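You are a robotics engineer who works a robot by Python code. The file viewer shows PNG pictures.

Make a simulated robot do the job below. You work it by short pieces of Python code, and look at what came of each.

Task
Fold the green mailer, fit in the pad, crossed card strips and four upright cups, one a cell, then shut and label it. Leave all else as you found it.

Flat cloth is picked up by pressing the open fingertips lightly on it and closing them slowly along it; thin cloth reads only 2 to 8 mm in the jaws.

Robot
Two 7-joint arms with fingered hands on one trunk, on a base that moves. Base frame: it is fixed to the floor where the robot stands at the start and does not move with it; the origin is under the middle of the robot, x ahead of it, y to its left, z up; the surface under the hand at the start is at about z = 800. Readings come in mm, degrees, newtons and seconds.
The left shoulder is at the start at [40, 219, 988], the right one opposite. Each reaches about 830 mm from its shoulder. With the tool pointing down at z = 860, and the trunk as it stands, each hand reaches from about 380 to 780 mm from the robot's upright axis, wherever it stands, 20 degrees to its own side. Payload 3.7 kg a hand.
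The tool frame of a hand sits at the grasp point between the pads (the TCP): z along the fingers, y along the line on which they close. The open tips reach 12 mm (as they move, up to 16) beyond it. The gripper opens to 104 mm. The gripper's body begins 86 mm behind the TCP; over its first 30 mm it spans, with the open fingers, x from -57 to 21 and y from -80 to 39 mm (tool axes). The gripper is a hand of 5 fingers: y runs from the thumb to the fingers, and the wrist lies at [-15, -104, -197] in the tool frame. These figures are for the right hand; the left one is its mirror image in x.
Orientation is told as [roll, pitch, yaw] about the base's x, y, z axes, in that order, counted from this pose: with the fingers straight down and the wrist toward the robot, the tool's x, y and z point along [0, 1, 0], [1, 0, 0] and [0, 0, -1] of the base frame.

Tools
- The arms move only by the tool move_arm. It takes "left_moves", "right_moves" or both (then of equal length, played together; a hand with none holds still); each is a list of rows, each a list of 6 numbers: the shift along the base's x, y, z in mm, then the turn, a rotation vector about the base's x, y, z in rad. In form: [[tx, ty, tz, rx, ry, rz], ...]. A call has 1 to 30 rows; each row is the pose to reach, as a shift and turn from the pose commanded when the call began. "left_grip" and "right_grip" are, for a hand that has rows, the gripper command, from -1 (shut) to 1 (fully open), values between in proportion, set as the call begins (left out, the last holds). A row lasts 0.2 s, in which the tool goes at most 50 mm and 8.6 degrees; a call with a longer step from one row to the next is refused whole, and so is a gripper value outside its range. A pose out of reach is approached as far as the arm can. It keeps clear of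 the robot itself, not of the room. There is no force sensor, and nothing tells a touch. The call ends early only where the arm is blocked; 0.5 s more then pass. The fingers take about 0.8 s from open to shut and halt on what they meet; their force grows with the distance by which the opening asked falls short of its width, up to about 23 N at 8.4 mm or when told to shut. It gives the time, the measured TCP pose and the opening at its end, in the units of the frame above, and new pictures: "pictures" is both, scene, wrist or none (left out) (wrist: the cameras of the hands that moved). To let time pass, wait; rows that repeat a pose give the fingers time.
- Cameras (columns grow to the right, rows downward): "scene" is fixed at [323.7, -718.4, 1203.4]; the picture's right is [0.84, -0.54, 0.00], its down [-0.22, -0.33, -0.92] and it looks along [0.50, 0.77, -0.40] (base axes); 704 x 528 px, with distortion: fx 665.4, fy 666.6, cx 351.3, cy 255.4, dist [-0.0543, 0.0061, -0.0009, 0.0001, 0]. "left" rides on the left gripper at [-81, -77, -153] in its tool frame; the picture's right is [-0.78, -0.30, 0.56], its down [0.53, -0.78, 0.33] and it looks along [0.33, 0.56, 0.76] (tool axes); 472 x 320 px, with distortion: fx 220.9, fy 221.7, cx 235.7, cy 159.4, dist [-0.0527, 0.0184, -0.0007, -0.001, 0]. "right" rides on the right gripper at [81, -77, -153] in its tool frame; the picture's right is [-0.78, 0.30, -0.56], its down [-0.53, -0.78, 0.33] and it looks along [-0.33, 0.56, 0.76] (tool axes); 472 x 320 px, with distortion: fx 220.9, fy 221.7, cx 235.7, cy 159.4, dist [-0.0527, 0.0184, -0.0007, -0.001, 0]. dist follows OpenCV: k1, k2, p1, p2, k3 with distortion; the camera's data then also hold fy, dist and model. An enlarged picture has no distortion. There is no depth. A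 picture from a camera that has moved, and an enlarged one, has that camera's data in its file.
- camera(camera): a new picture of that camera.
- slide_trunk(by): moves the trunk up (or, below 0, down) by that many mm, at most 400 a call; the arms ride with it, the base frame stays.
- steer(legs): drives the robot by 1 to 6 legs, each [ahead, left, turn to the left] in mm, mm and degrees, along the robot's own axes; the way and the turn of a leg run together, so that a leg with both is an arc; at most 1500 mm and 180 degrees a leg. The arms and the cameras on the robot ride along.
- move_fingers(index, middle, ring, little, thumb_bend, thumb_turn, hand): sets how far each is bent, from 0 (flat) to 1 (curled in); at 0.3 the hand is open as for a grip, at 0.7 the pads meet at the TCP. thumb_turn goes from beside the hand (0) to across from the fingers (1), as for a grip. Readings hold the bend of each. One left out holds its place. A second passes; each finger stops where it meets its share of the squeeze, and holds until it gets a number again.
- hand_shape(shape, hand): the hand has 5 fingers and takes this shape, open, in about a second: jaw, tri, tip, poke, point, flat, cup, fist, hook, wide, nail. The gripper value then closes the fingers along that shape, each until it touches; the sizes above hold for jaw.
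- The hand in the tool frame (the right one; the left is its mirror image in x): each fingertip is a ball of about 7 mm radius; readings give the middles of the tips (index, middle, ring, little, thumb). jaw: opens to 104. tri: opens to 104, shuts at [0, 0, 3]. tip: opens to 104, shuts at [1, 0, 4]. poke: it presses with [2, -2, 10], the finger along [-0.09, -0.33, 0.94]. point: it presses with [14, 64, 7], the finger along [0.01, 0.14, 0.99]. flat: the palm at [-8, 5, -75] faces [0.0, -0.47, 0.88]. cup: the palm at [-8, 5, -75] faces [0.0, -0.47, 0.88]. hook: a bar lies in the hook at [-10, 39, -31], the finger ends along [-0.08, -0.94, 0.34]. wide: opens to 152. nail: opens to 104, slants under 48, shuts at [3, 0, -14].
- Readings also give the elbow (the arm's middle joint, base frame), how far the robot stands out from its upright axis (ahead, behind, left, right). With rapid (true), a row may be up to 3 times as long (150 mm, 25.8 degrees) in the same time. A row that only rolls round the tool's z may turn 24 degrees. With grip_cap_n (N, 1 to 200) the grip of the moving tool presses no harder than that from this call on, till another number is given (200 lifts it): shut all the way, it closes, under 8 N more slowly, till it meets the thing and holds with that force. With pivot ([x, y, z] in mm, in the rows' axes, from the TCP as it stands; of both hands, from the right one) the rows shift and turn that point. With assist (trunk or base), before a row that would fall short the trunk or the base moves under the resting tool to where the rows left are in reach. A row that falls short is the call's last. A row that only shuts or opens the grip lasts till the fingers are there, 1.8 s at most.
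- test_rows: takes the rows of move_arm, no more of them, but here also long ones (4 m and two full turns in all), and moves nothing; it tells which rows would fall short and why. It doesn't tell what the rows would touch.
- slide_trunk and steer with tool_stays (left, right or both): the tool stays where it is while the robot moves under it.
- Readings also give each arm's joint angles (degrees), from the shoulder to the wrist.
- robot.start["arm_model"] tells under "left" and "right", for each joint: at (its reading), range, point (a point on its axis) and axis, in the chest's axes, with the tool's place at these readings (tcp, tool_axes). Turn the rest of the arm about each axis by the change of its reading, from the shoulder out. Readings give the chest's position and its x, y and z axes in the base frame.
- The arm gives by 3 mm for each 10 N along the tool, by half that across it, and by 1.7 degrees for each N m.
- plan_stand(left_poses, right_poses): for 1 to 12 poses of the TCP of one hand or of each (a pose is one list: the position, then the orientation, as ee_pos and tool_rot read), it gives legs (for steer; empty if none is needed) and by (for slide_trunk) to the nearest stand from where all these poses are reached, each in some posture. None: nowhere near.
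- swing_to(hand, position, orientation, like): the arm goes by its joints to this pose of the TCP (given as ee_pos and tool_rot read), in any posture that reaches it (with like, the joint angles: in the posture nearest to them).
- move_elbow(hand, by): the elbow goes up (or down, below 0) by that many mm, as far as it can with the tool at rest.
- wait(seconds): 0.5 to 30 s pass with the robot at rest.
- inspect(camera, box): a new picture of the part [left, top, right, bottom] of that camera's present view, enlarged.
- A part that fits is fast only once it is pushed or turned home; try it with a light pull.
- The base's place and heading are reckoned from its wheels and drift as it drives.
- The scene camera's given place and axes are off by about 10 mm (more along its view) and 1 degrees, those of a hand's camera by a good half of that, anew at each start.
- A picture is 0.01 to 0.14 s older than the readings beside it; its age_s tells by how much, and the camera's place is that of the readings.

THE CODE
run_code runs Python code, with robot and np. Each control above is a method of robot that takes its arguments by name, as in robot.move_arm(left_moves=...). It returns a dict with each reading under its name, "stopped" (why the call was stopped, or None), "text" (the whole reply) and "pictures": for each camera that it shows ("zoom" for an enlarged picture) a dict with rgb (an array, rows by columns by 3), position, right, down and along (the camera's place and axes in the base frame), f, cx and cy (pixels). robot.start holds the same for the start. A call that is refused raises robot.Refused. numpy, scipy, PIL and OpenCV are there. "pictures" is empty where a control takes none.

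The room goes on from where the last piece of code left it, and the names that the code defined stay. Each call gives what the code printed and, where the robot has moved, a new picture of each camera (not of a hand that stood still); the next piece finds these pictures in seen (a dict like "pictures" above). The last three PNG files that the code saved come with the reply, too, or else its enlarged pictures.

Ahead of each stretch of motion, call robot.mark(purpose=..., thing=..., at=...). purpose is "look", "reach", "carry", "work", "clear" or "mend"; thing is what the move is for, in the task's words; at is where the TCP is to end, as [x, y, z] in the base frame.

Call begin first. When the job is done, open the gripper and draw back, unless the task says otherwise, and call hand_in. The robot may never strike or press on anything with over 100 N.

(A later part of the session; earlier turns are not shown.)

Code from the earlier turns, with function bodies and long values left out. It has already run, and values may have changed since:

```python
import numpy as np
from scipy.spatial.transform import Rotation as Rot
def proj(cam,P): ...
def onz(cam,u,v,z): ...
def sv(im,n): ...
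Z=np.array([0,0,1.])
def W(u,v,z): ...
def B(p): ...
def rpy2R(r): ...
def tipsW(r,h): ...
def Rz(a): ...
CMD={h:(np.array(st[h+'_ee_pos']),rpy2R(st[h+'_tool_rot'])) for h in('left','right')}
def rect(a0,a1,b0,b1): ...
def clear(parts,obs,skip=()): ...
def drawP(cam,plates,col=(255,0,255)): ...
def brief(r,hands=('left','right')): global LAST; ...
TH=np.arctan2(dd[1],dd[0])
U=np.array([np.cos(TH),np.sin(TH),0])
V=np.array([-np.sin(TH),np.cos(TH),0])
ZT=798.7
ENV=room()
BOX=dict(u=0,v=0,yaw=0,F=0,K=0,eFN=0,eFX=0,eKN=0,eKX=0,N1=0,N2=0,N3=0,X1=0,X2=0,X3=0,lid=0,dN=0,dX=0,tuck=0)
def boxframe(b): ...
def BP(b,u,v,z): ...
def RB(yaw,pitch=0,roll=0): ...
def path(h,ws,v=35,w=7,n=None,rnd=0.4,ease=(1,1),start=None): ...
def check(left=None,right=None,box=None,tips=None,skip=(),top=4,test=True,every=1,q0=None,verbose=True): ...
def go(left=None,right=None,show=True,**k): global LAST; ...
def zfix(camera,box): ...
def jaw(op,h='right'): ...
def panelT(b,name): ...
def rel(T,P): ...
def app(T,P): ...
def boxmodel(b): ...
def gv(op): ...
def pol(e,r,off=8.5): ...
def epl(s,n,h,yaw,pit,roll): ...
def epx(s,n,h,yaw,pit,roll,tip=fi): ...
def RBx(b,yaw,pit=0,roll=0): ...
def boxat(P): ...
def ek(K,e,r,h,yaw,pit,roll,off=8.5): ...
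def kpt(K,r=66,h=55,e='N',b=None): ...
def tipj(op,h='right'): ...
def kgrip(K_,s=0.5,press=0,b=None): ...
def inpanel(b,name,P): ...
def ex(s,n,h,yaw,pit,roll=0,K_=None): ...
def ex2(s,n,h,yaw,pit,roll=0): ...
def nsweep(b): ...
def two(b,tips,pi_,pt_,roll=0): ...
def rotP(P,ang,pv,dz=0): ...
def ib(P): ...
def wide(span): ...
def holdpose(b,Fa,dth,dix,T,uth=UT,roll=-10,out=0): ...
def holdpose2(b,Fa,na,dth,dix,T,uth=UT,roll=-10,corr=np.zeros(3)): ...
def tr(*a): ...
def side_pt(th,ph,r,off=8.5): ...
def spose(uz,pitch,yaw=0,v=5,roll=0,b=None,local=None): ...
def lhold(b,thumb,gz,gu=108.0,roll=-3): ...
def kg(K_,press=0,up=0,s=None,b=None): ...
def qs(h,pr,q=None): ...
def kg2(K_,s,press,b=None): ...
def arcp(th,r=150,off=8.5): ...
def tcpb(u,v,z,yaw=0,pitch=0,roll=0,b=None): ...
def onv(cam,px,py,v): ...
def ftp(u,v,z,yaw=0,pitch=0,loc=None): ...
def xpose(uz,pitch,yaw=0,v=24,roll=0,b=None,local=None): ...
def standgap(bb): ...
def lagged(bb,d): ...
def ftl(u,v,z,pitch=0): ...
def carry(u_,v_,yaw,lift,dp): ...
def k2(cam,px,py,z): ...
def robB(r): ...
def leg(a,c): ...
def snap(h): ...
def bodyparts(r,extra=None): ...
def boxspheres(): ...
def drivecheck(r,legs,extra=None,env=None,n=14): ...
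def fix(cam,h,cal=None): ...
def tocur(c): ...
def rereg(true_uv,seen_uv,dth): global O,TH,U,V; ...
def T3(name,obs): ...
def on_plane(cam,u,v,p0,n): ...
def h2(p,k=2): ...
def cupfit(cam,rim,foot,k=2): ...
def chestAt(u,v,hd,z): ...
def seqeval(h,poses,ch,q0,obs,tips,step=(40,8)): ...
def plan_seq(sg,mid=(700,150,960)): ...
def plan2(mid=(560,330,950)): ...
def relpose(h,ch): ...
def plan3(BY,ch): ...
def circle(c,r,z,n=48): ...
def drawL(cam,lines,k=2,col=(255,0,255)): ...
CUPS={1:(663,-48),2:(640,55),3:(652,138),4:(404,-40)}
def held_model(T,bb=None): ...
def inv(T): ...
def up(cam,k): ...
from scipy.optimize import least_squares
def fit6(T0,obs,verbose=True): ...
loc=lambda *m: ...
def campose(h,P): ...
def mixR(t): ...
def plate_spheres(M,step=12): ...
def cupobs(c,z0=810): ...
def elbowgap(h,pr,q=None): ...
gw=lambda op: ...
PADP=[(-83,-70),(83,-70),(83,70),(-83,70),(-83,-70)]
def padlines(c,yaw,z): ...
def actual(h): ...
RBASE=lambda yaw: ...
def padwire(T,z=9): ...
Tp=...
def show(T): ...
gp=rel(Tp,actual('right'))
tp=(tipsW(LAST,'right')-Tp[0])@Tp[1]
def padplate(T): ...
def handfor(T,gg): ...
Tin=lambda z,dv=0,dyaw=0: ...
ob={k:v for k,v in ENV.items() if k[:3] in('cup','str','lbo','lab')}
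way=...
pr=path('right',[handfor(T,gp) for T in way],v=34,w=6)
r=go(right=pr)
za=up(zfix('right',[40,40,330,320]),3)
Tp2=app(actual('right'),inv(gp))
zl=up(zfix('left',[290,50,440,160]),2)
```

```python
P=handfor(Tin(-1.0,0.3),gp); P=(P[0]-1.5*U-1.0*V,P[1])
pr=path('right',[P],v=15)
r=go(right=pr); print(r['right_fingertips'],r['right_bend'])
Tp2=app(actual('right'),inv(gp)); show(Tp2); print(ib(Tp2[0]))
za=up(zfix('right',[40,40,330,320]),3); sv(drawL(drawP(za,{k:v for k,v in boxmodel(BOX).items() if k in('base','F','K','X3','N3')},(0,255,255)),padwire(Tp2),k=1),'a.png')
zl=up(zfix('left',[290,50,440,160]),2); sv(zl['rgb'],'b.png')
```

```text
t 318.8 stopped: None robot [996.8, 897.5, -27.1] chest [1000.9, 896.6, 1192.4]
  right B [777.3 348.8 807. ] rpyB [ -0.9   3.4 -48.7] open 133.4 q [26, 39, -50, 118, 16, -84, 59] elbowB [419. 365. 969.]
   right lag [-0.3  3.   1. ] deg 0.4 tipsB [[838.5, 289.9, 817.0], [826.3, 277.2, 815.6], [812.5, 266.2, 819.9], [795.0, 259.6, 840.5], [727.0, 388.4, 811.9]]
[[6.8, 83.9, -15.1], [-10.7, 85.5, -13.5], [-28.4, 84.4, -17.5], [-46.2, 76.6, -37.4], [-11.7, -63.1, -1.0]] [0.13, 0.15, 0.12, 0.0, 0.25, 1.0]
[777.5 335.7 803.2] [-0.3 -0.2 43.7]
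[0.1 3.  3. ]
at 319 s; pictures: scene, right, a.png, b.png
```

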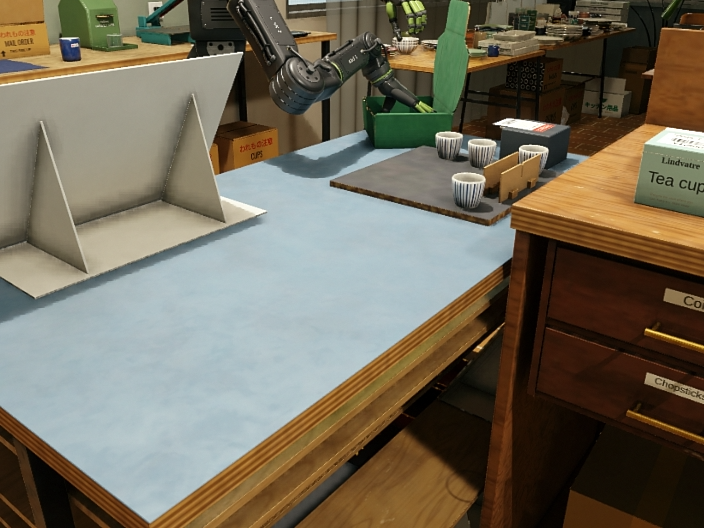

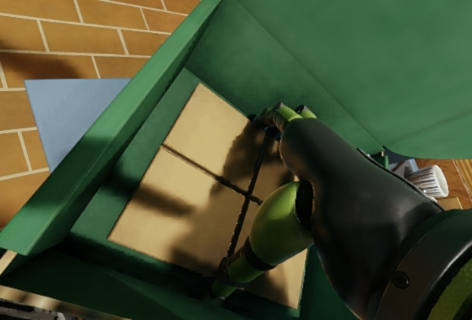

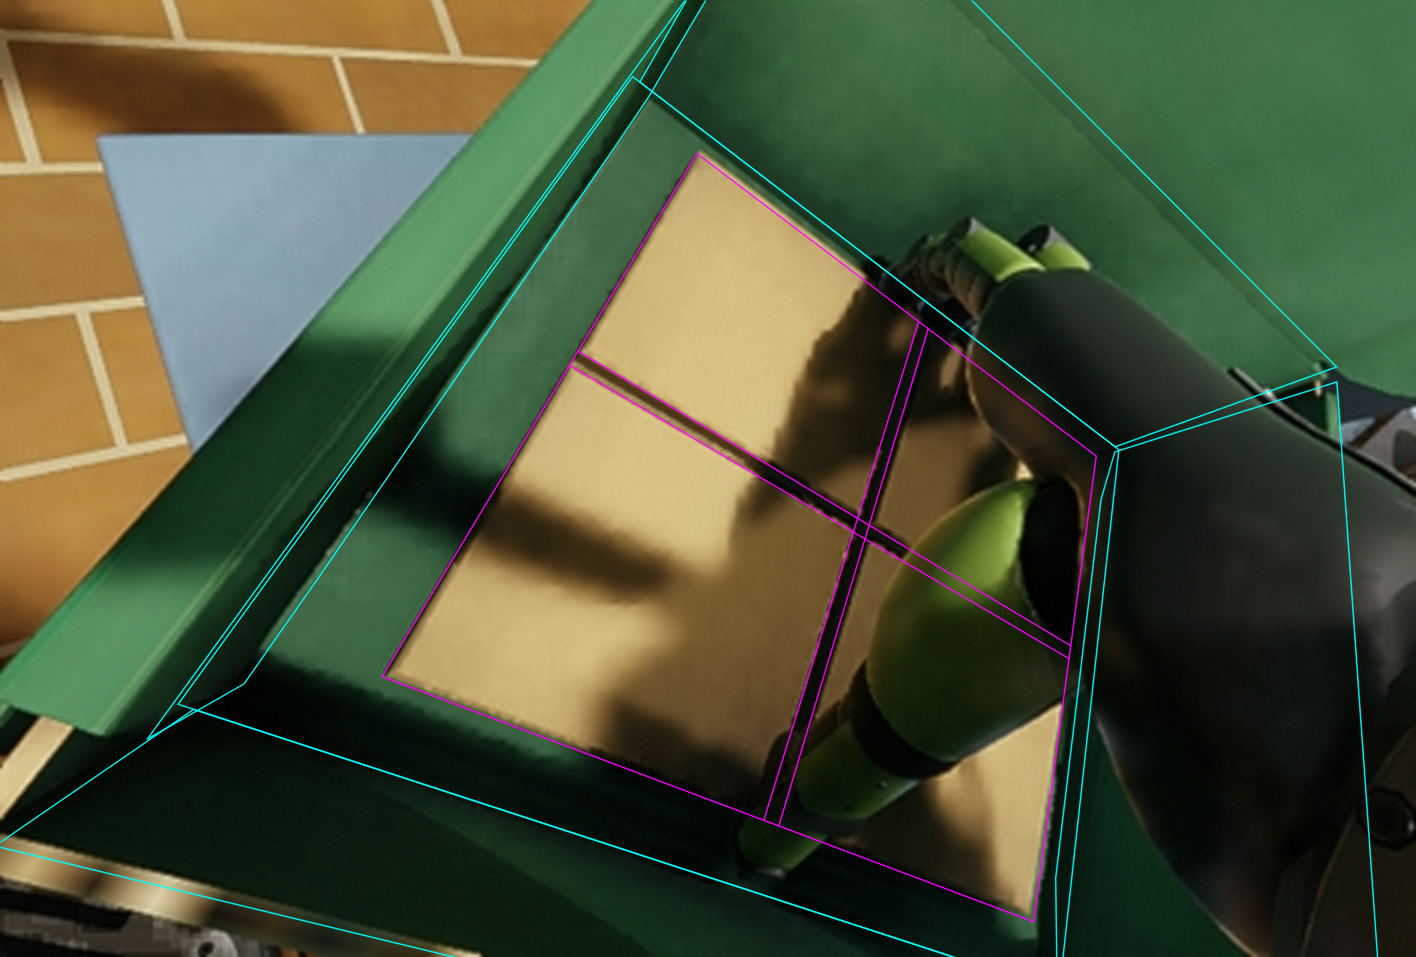

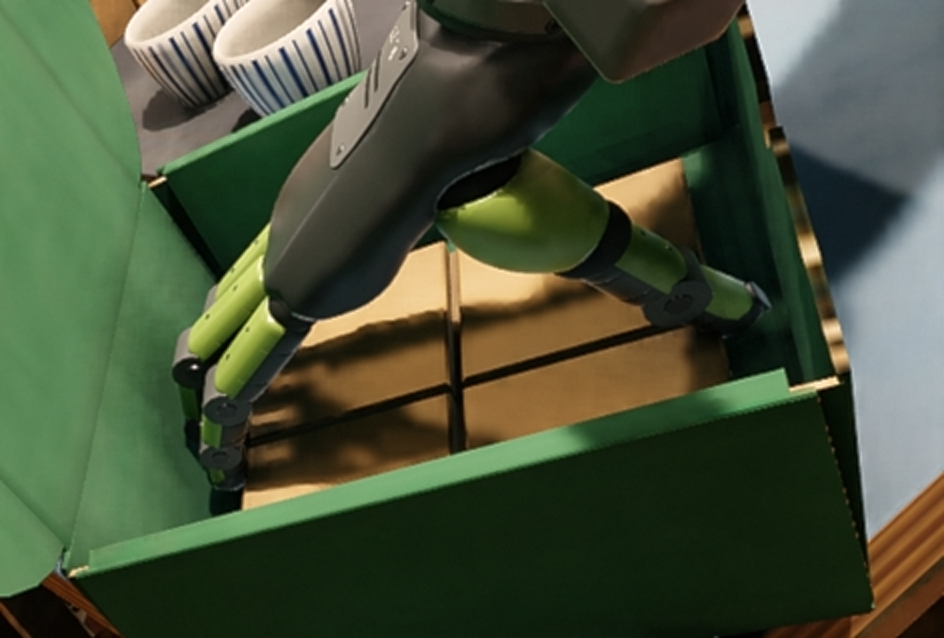

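```python
robot.mark(purpose='clear',thing='pad',at=[float(x) for x in BP(BOX,0,10,105)])
r=robot.move_fingers(thumb_bend=0.12,hand='right'); brief(r,['right']); print(r['right_fingertips'],r['right_bend'])
za=up(zfix('right',[40,40,330,320]),3); sv(drawL(za,padwire(Tp2),k=1),'a.png')
zl=up(zfix('left',[290,50,440,160]),2); sv(zl['rgb'],'b.png')
```

```text
t 319.9 stopped: None robot [996.8, 897.5, -27.1] chest [1000.7, 896.6, 1192.4]
  right B [778.7 349.5 807.5] rpyB [ -0.9   3.  -48.6] open 140.9 q [26, 40, -50, 118, 16, -84, 59] elbowB [419. 365. 969.]
[[6.8, 83.9, -15.1], [-10.5, 81.9, -13.1], [-26.4, 83.8, -18.7], [-46.2, 76.6, -37.4], [-13.9, -71.5, -4.9]] [0.13, 0.16, 0.12, 0.0, 0.09, 1.0]
at 320 s; pictures: scene, right, a.png, b.png
```

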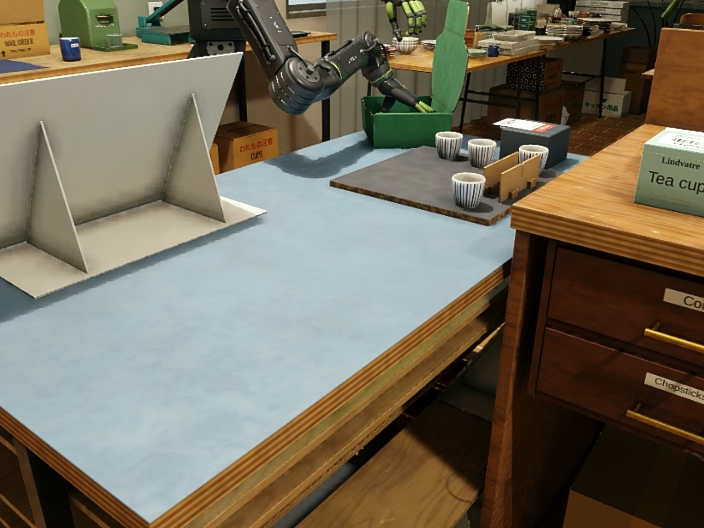

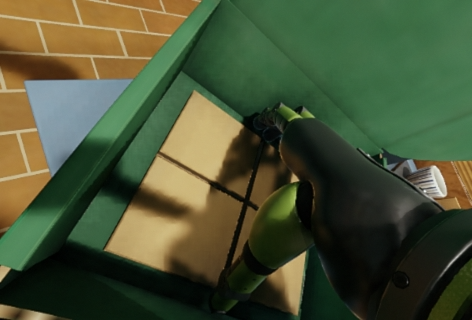

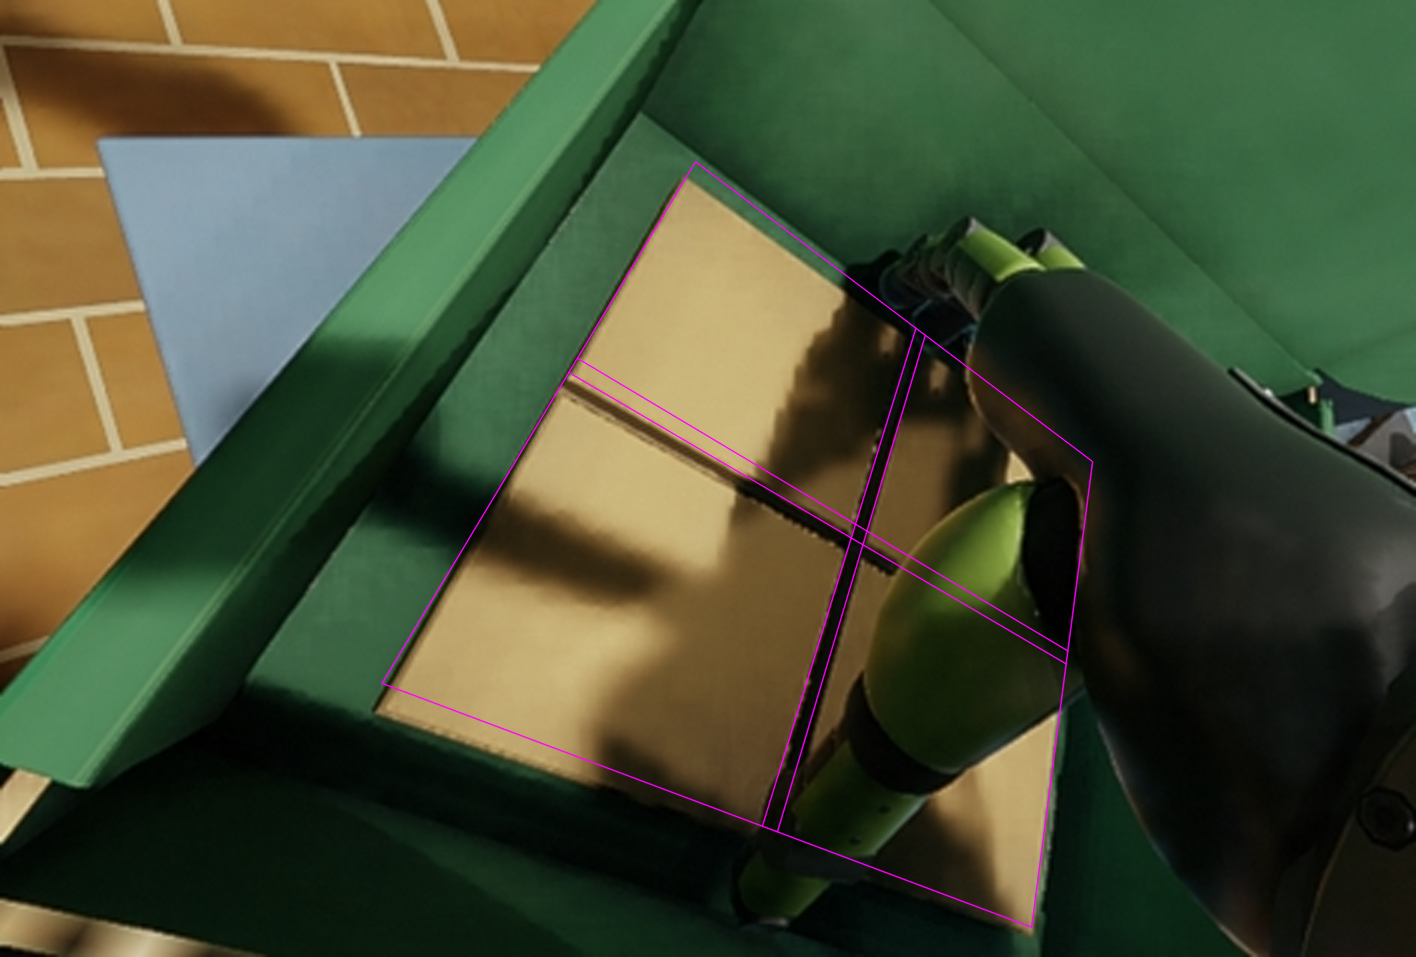

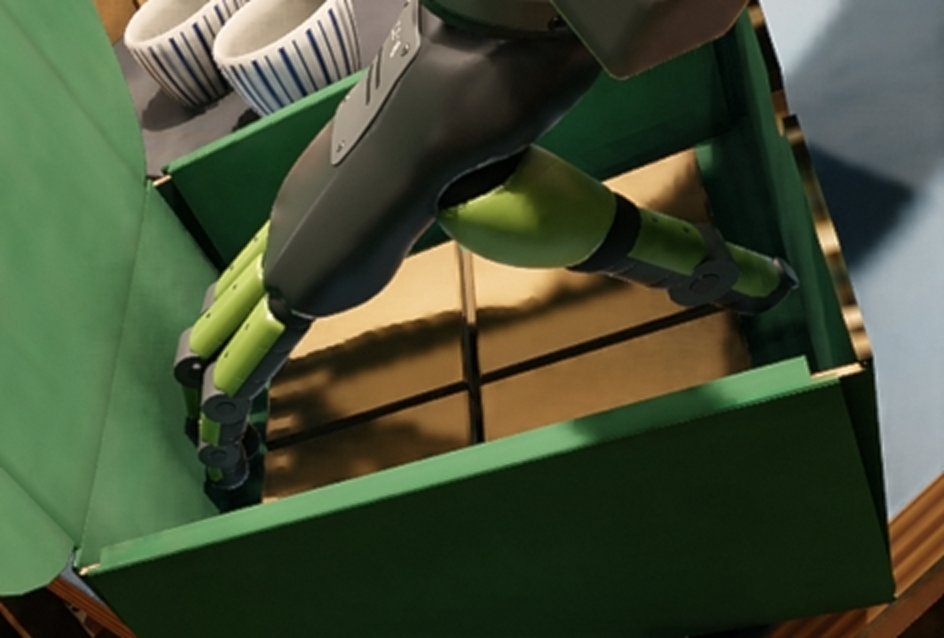

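```python
r=robot.move_fingers(thumb_bend=0.21,hand='right'); brief(r,['right']); print(r['right_fingertips'],r['right_bend'])
zl=up(zfix('left',[290,50,440,160]),2); sv(zl['rgb'],'b.png')
za=up(zfix('right',[40,40,330,320]),3); sv(drawL(za,padwire(Tp2),k=1),'a.png')
```

```text
t 320.8 stopped: None robot [996.8, 897.5, -27.1] chest [1000.6, 896.7, 1192.4]
  right B [777.9 348.3 807.8] rpyB [ -0.9   3.7 -48.7] open 136.1 q [26, 39, -50, 118, 16, -85, 59] elbowB [420. 364. 968.]
[[6.8, 83.9, -15.1], [-11.2, 84.5, -12.9], [-26.4, 83.8, -18.7], [-46.2, 76.6, -37.4], [-12.2, -64.5, -2.3]] [0.13, 0.14, 0.12, 0.0, 0.25, 1.0]
at 321 s; pictures: scene, right, b.png, a.png
```

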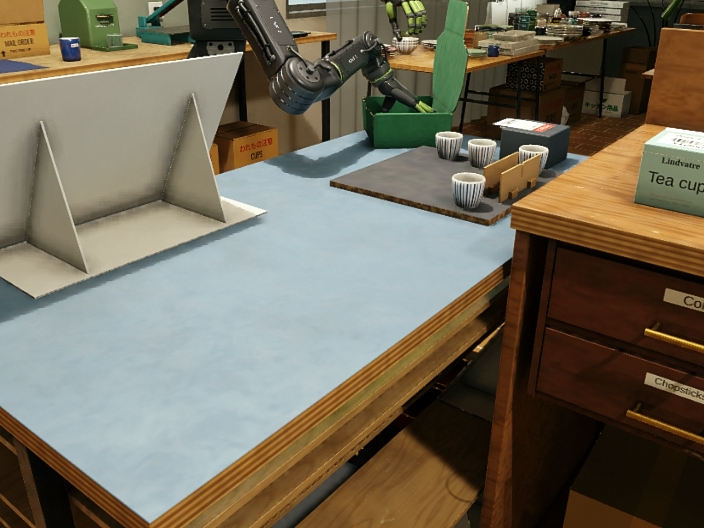

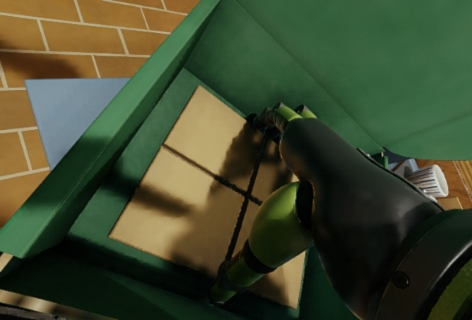

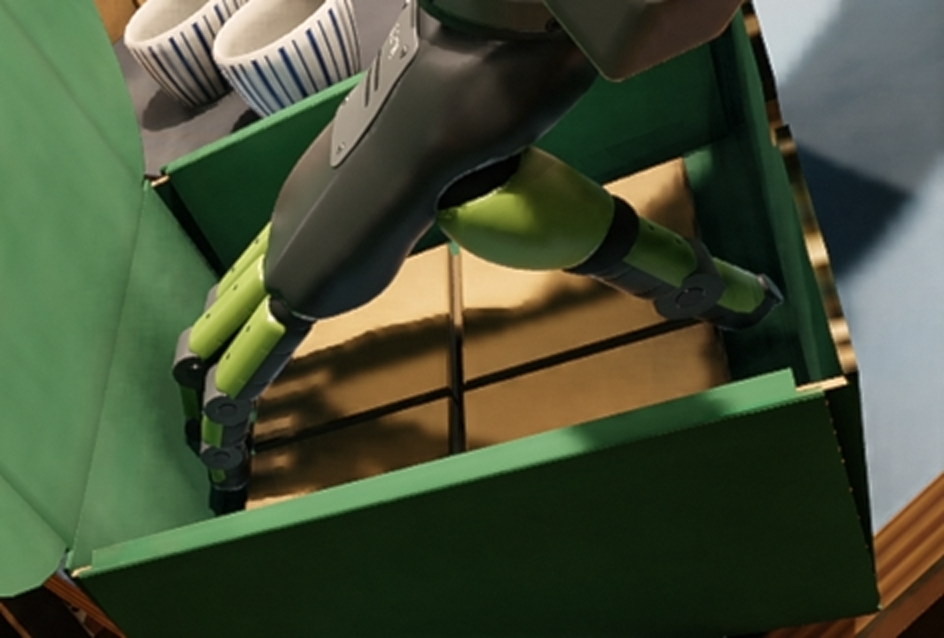

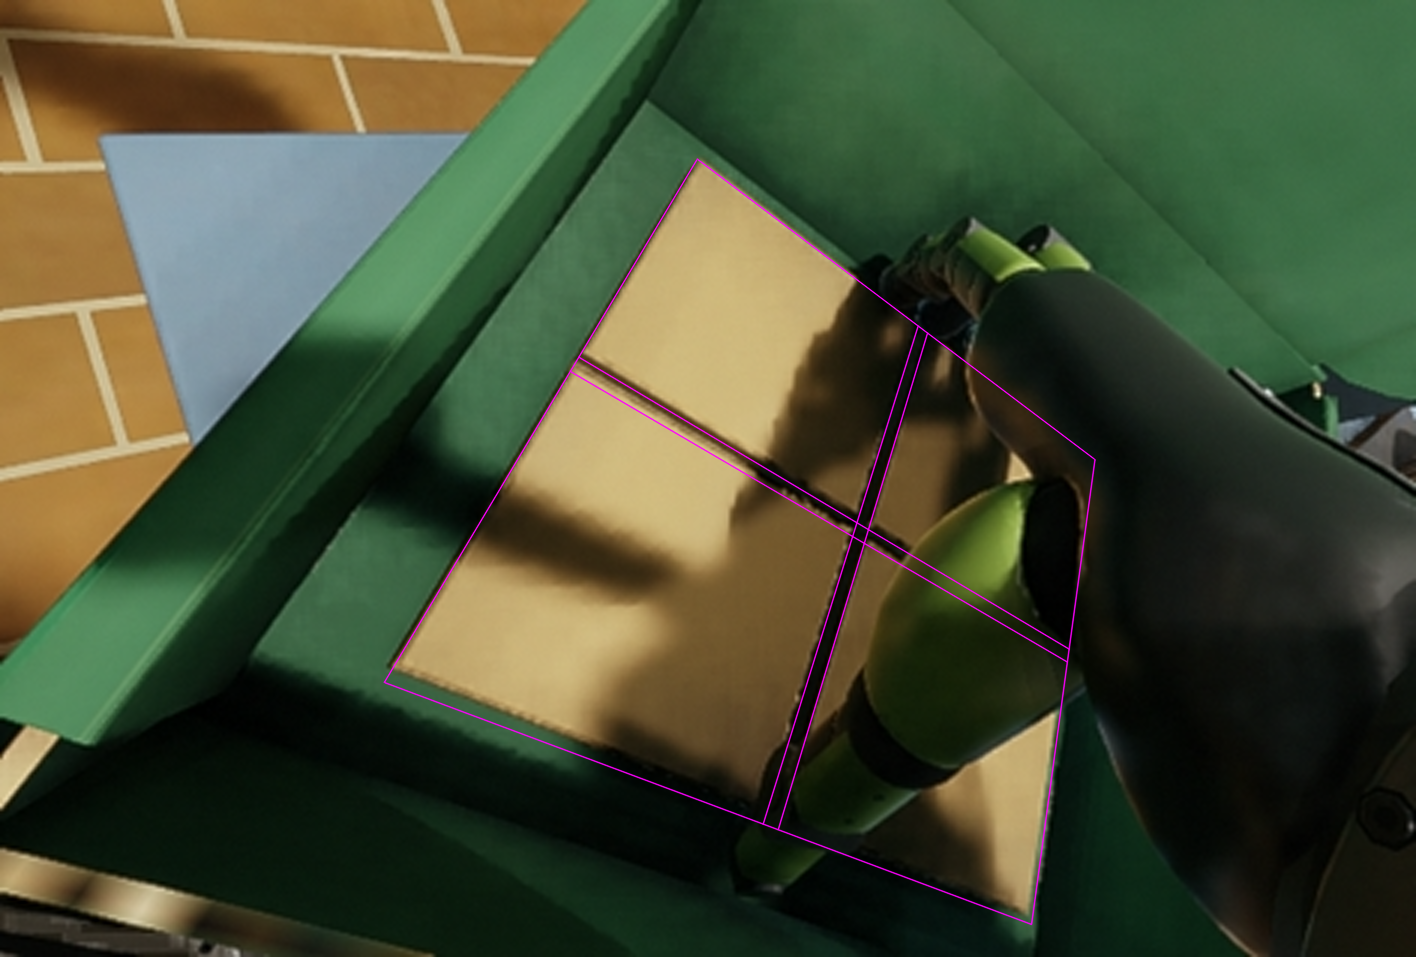

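```python
c0=CMD['right']; o_,a_,c_=boxframe(BOX)
pr=path('right',[(c0[0]+20*Z-0.5*c_,c0[1]),(c0[0]+70*Z+1.5*c_,c0[1])],v=22)
r=go(right=pr)
za=up(zfix('right',[40,60,300,310]),3); sv(za['rgb'],'a.png')
zl=up(zfix('left',[290,50,440,160]),3); sv(zl['rgb'],'b.png')
```

```text
t 322.2 stopped: None robot [996.8, 897.5, -27.1] chest [1000.2, 896.5, 1191.6]
  right B [776.8 348.2 878.6] rpyB [ -0.8   3.5 -48.6] open 132.8 q [33, 40, -46, 126, 24, -96, 58] elbowB [436. 345. 988.]
   right lag [0.2 1.2 2.6] deg 0.3 tipsB [[838.0, 289.3, 888.5], [824.8, 277.0, 886.5], [813.3, 267.2, 892.5], [794.6, 258.9, 911.9], [727.1, 386.2, 883.7]]
at 322 s; pictures: scene, right, a.png, b.png
```

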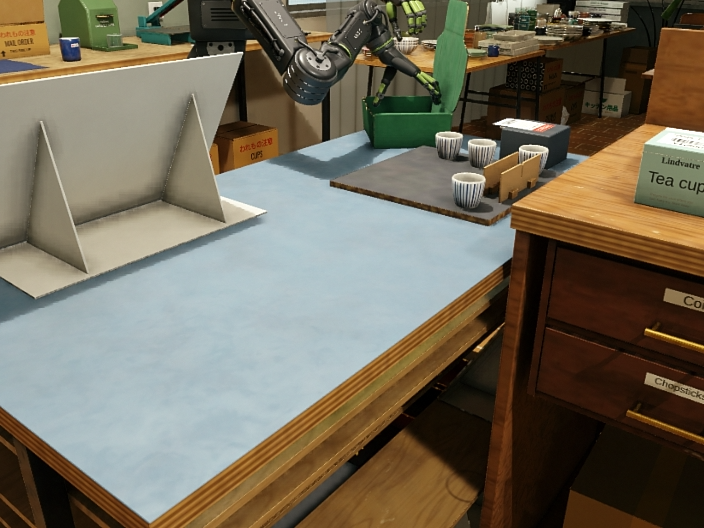

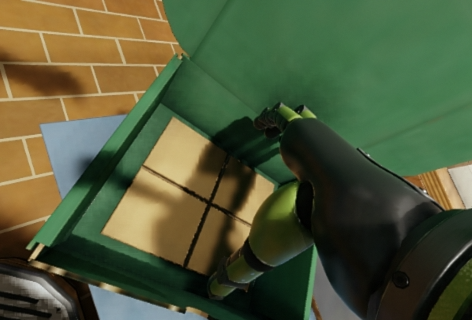

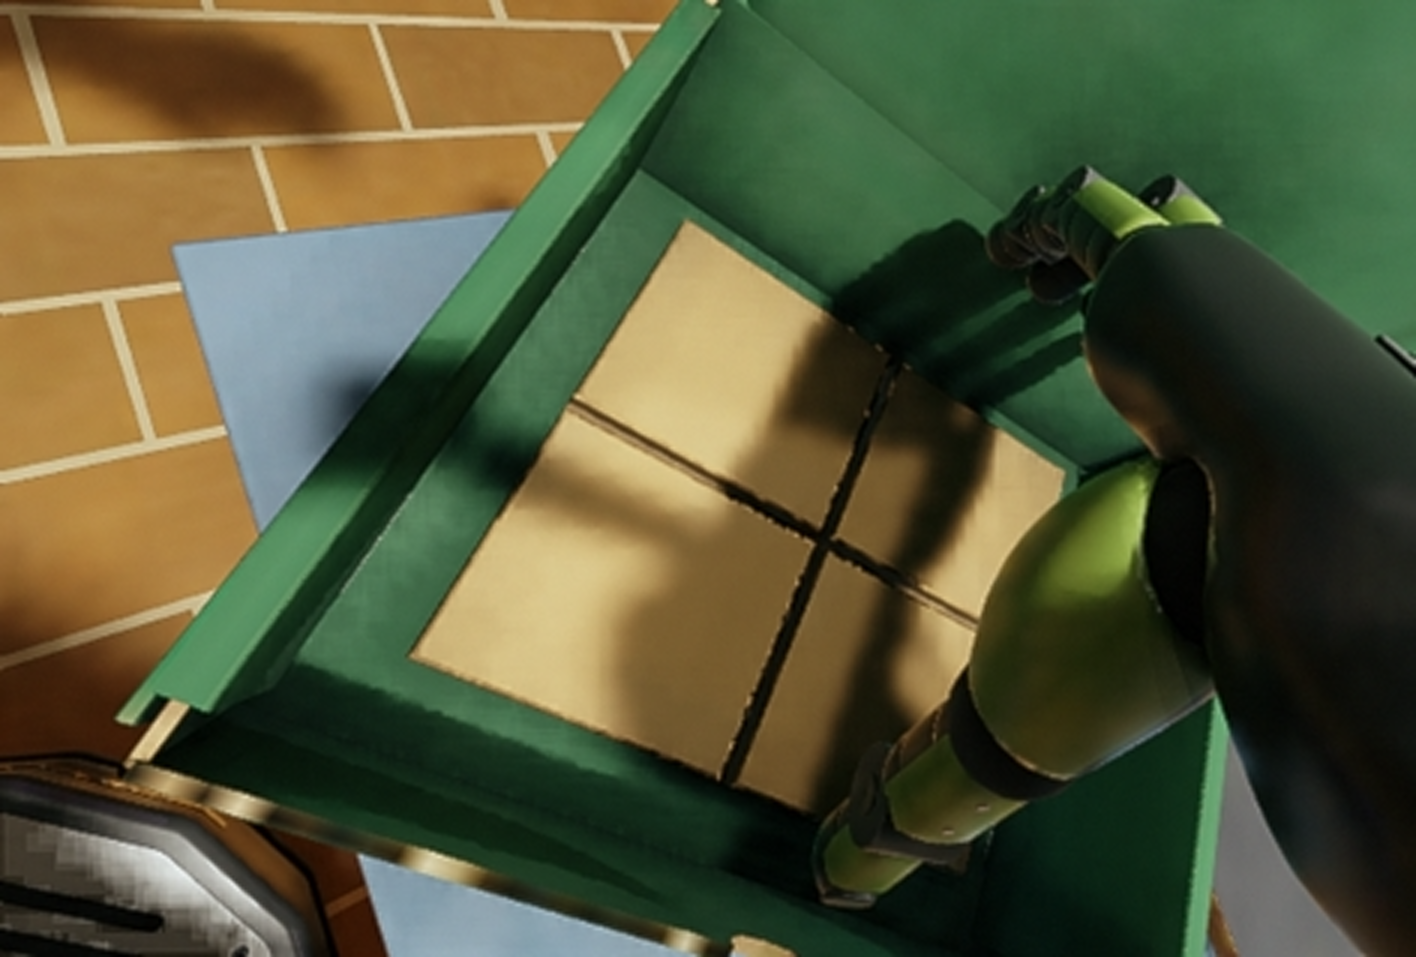

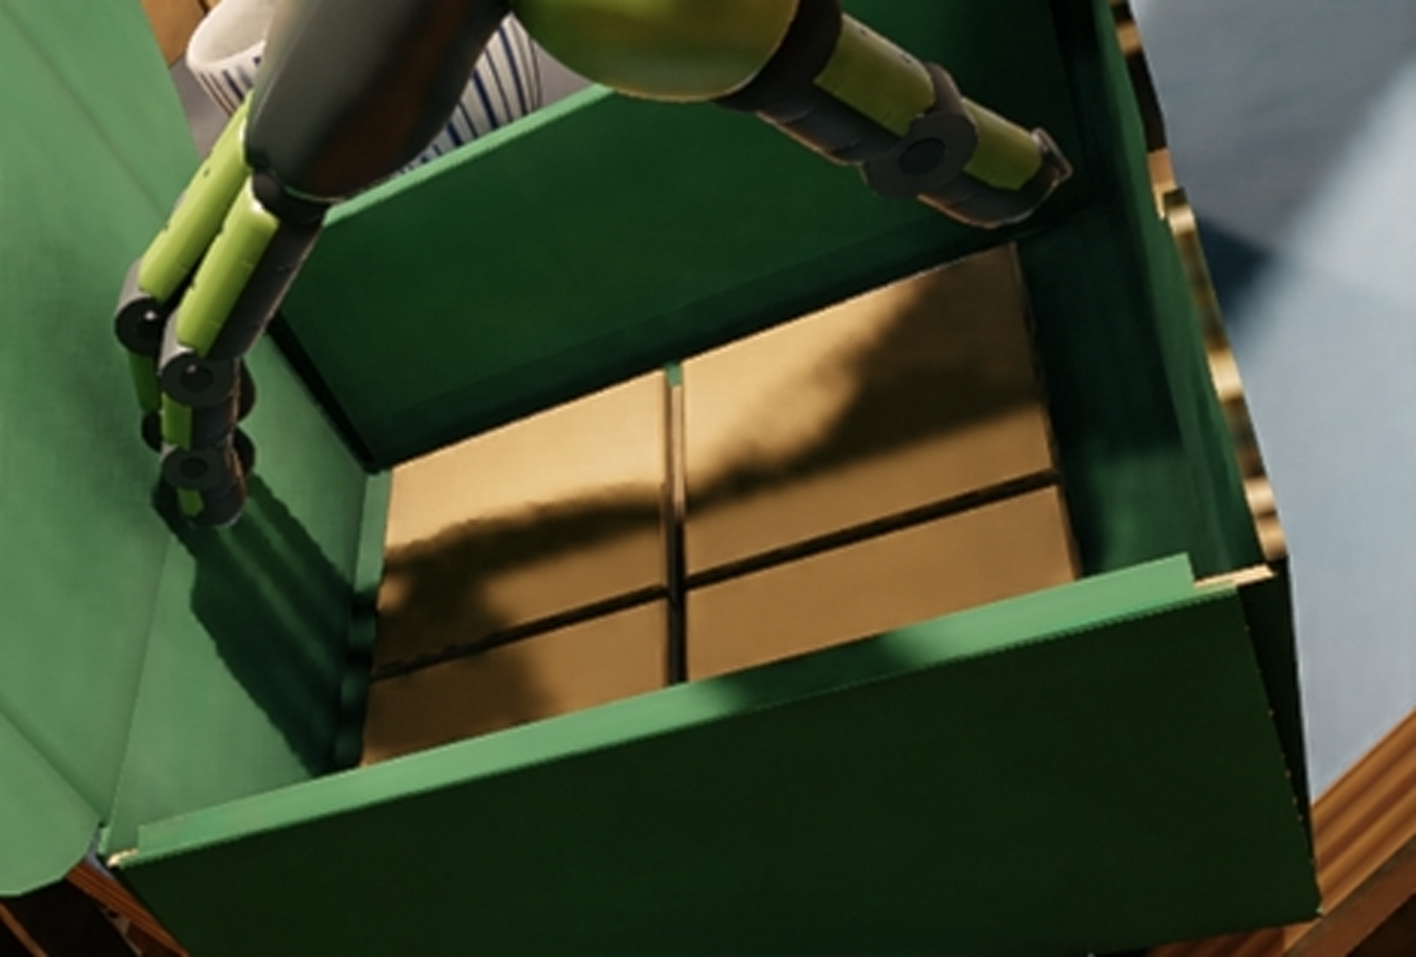

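```python
def fit4(T0,obs,z=None):
    y0=Rot.from_matrix(Rz(-np.degrees(TH))@T0[1]).as_euler('xyz',degrees=True)[2]; p0=B(T0[0])
    def pose(x): return W(x[0],x[1],x[3] if z is None else z),RBASE(x[2])
    def f(x):
        p,R=pose(x); r=[]
        for cam,uv,l in obs:
            P=p+R@np.asarray(l,float); d=(P-cam['position'])@cam['along']; r+=list((proj(cam,P)-uv)*d/cam['f'])
        return np.array(r)
    o=least_squares(f,[p0[0],p0[1],y0,p0[2]][:4 if z is None else 3]); print('res',np.linalg.norm(o.fun.reshape(-1,2),axis=1).round(1)); T=pose(o.x); show(T); return T
TP=fit4(Tp2,[(za,(686,220),(83,-70,9)),(za,(412,657),(83,70,9)),(za,(1064,470),(-83,-70,9)),(za,(572,402),(83,0,9)),(za,(826,543),(0,0,9)),(za,(728,783),(0,70,9)),(za,(899,358),(0,-70,9))])
TPl=fit4(TP,[(zl,(393,468),(-83,-70,9)),(zl,(1014,243),(-83,70,9)),(zl,(674,367),(-83,0,9)),(zl,(676,590),(0,0,9)),(zl,(1058,478),(0,70,9)),(zl,(372,676),(0,-70,9))],z=B(TP[0])[2])
Tb=fit4(panelT(BOX,'base'),[(za,(641,168),(99.3,-84.8,1.5)),(za,(1082,468),(-99.3,-84.8,1.5)),(za,(210,712),(99.3,85,80))],z=B(TP[0])[2]-1.5)
print('table corner',B(onz(za,174,245,ZT)).round(1))
```

```text
res [0.5 0.3 1.  0.5 1.  0.3 0.8]
[778.1 331.5 800.8] [ 0.   0.  43.4]
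res [0.7 0.3 0.2 0.3 0.2 0.2]
[775.4 328.3 800.8] [ 0.  0. 43.]
res [0.2 1.1 0.4]
[778.8 336.9 799.3] [ 0.   0.  42.7]
table corner [900.6 458.3 798.7]
at 322 s; pictures: none, as the robot has not moved
```

```python
BOX.update(u=778.8,v=336.9,yaw=42.7,z=ZT+1.2)
GA=(W(533.7+19,-81.6,853),RB(-90))
pr=path('right',[(W(755,335,905),RB(-50,2)),(W(620,170,915),RB(-75)),(W(552.7,-76,905),RB(-90)),(GA[0]+25*Z,GA[1]),GA],v=45)
qs('right',pr[-6:],check(right=pr[:-6],verbose=False)[1]['right'])
wl,q=check(right=pr,box=BOX,tips={'right':jaw(22)},top=8); print(elbowgap('right',pr))
```

```text
['every row is in reach']
[28, 65, -23, 92, 40, -73, 52] [-334.5  -80.4  111.8] 452.0 0
[34, 62, -24, 81, 39, -71, 46] [-371.3 -103.3  110. ] 490.0 0
[41, 57, -26, 68, 38, -69, 39] [-407.9 -126.3  107.1] 529.0 0
[51, 52, -28, 50, 35, -63, 32] [-443.8 -149.1   99.6] 569.0 0
[51, 49, -28, 43, 34, -58, 30] [-450.  -154.2   69.8] 583.0 0
[51, 48, -28, 41, 34, -56, 30] [-450.  -154.2   54.6] 586.0 0
14 rows; closest: [(-1.0, 'r:thumb', 'stripB', 13), (9.5, 'r:index_tip', 'stripA', 12), (9.5, 'r:middle_tip', 'stripA', 12), (10.0, 'r:thumb_tip', 'stripA', 13), (10.5, 'r:ring_tip', 'stripA', 13), (11.6, 'r:little_tip', 'stripA', 13), (12.2, 'r:thumb_tip', 'stripB', 12), (12.5, 'r:index', 'stripA', 13)]
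  arm: [(59.1, 'r:cam', 'dN', 7), (192.8, 'l:index', 'r:cam', 0), (198.3, 'l:index_tip', 'r:cam', 0)]
   right q [51, 48, -28, 41, 34, -56, 30] elbow [ 433.  296. 1068.]
   ['every row is in reach']
[(183, 996), (152, 1013), (124, 1030), (102, 1048), (87, 1067), (80, 1080), (79, 1085), (83, 1083), (94, 1077), (111, 1071), (137, 1070), (173, 1077), (189, 1072), (193, 1068)]
at 322 s; pictures: scene
```

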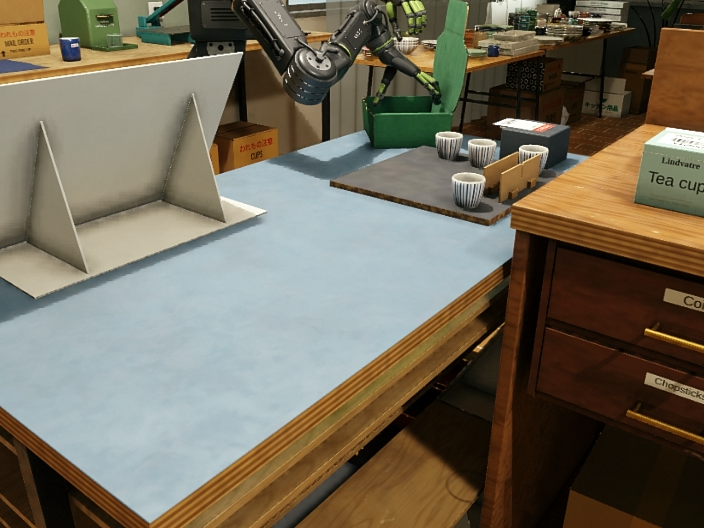

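```python
GA=(W(533.7+19,-82.6,854),RB(-90))
pr=path('right',[(W(755,335,905),RB(-50,2)),(W(620,170,915),RB(-75)),(W(552.7,-78,905),RB(-90)),(GA[0]+25*Z,GA[1]),(GA[0]+14*Z,GA[1])],v=45)+[(GA[0]+5*Z,GA[1]),GA]
wl,q=check(right=pr,box=BOX,tips={'right':jaw(15)},top=3)
robot.mark(purpose='reach',thing='card strip',at=[float(x) for x in GA[0]])
r=go(right=pr,right_grip=gw(15),grip_cap_n=200); print(r['right_fingertips'])
zs=up(zfix('scene',[440,115,558,203]),2); sv(zs['rgb'],'a.png')
za=up(zfix('right',[110,90,330,260]),3); sv(za['rgb'],'b.png')
```

```text
16 rows; closest: [(3.3, 'r:thumb', 'stripB', 15), (5.5, 'r:thumb_tip', 'stripA', 14), (7.0, 'r:index_tip', 'stripA', 13)]
  arm: [(57.9, 'r:cam', 'dN', 8), (192.5, 'l:index', 'r:cam', 0), (198.0, 'l:index_tip', 'r:cam', 0)]
   right q [51, 48, -28, 40, 34, -56, 29] elbow [ 434.  296. 1069.]
   ['every row is in reach']
t 325.9 stopped: None robot [996.8, 897.5, -27.1] chest [1001.7, 895.5, 1191.8]
  right B [553.9 -80.8 856. ] rpyB [ -0.    0.2 -89.8] open 15.0 q [50, 48, -27, 42, 34, -57, 30] elbowB [ 430.  296. 1068.]
   right lag [1.2 1.8 2. ] deg 0.3 tipsB [[559.7, -94.8, 851.9], [542.9, -95.8, 851.5], [526.8, -96.6, 856.0], [512.3, -98.5, 867.7], [553.7, -64.7, 852.2]]
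[[5.8, 14.0, 4.1], [-11.0, 15.0, 4.4], [-27.1, 15.7, -0.1], [-41.7, 17.5, -11.8], [-0.1, -16.1, 3.9]]
at 326 s; pictures: scene, right, a.png, b.png
```

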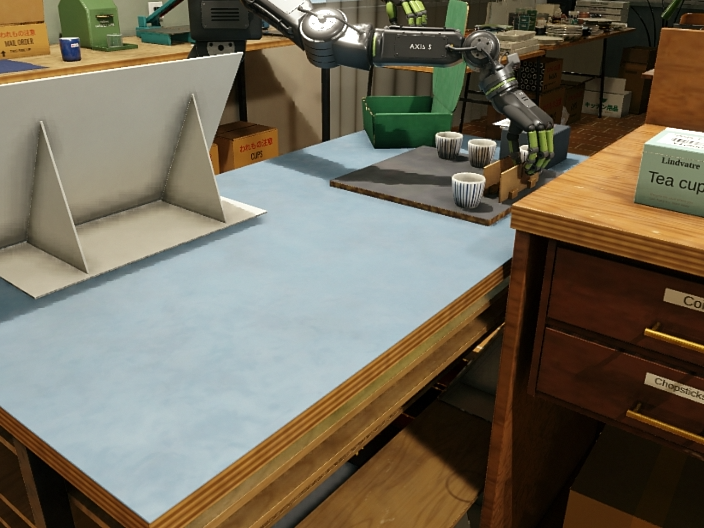

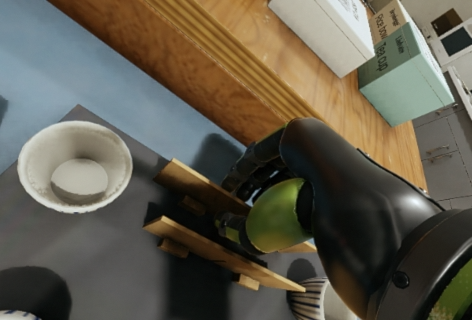

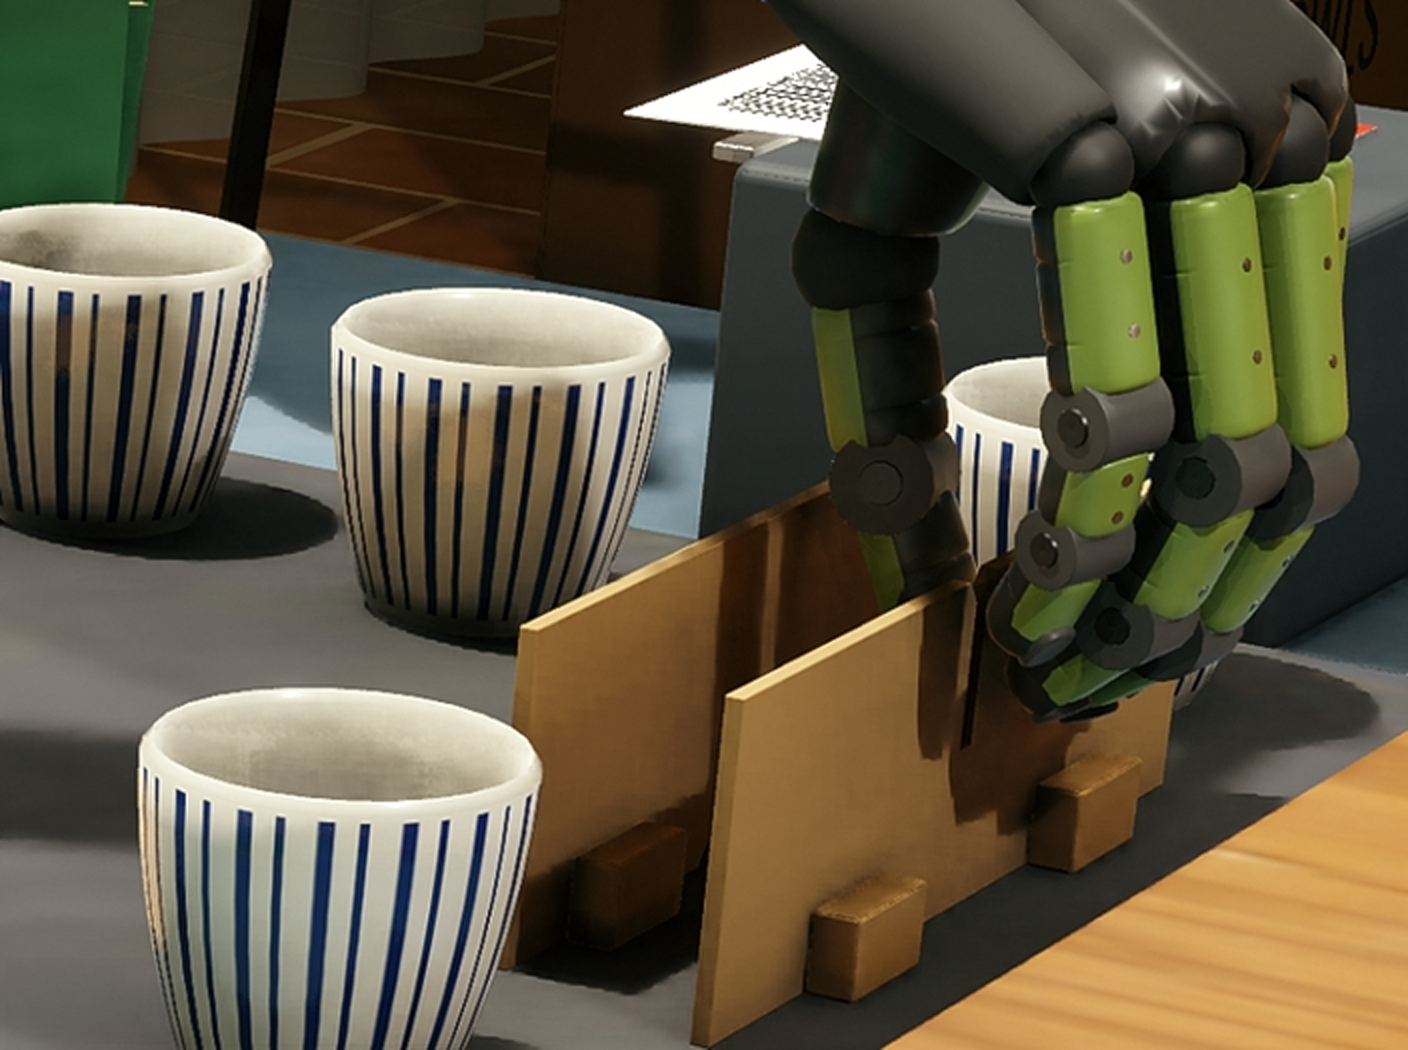

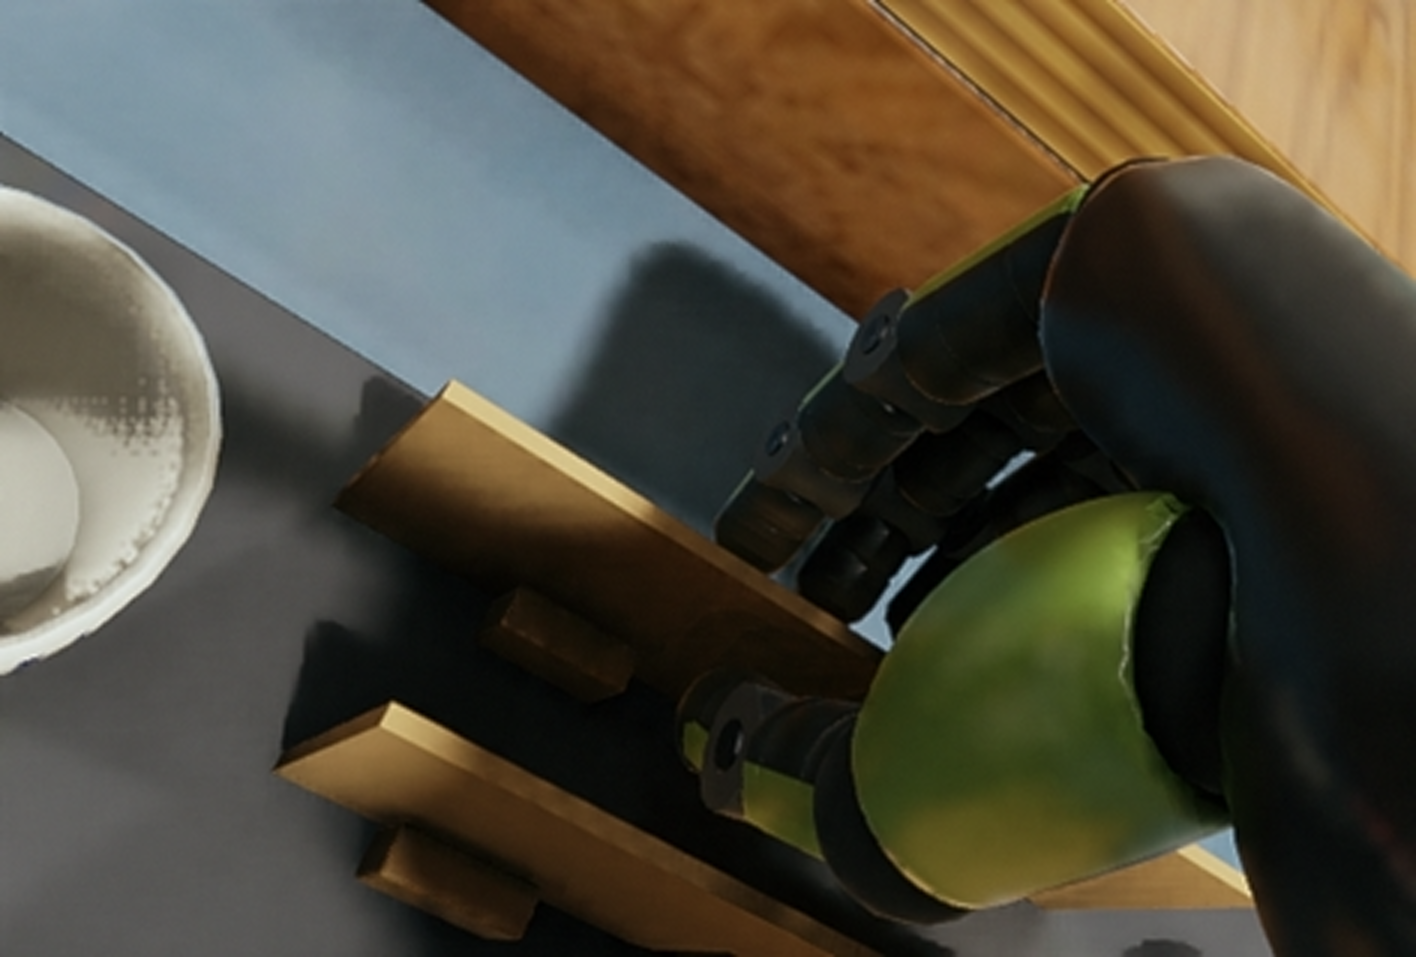

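```python
print('A top',[B(onz(za,*p,863.8)).round(1).tolist() for p in [(442,392),(453,380),(1250,898)]],'A bottom',B(onz(za,335,505,809.8)).round(1))
print('B top',[B(onz(za,*p,863.8)).round(1).tolist() for p in [(381,724),(391,702),(880,956)]],'B bottom',B(onz(za,275,771,809.8)).round(1))
zc=up(zfix('right',[5,105,165,225]),2); sv(drawL(zc,[circle(CUPS[1],29.3,859),circle(CUPS[1],25.5,860)],k=1),'c.png')
r=robot.move_fingers(index=0.76,middle=0.76,thumb_bend=0.76,hand='right'); brief(r,['right']); print(r['right_fingertips'],r['right_bend'],B(tipsW(r,'right')).round(1).tolist())
zs=up(zfix('scene',[440,115,558,203]),2); sv(zs['rgb'],'a.png')
za=up(zfix('right',[110,90,330,260]),3); sv(za['rgb'],'b.png')
```

```text
A top [[616.3, -81.6, 863.8], [615.9, -84.0, 863.8], [453.6, -80.6, 863.8]] A bottom [615.8 -81.2 809.8]
B top [[602.9, -40.9, 863.8], [603.0, -43.7, 863.8], [526.5, -43.4, 863.8]] B bottom [602.7 -40.8 809.8]
t 327.4 stopped: None robot [996.8, 897.5, -27.1] chest [1001.6, 895.5, 1191.8]
  right B [554.7 -80.7 856.6] rpyB [ -0.    0.3 -89.7] open 0.1 q [50, 48, -27, 43, 33, -57, 30] elbowB [ 430.  296. 1068.]
[[6.1, 5.3, 2.2], [-9.5, 5.5, 0.8], [-27.1, 15.7, -0.1], [-41.7, 17.5, -11.8], [2.2, -7.1, 3.8]] [0.71, 0.71, 0.64, 0.64, 0.71, 1.0] [[560.8, -85.9, 854.4], [545.2, -86.2, 855.8], [527.7, -96.5, 856.6], [513.1, -98.4, 868.3], [556.8, -73.5, 852.8]]
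at 327 s; pictures: scene, right, c.png, a.png, b.png
```

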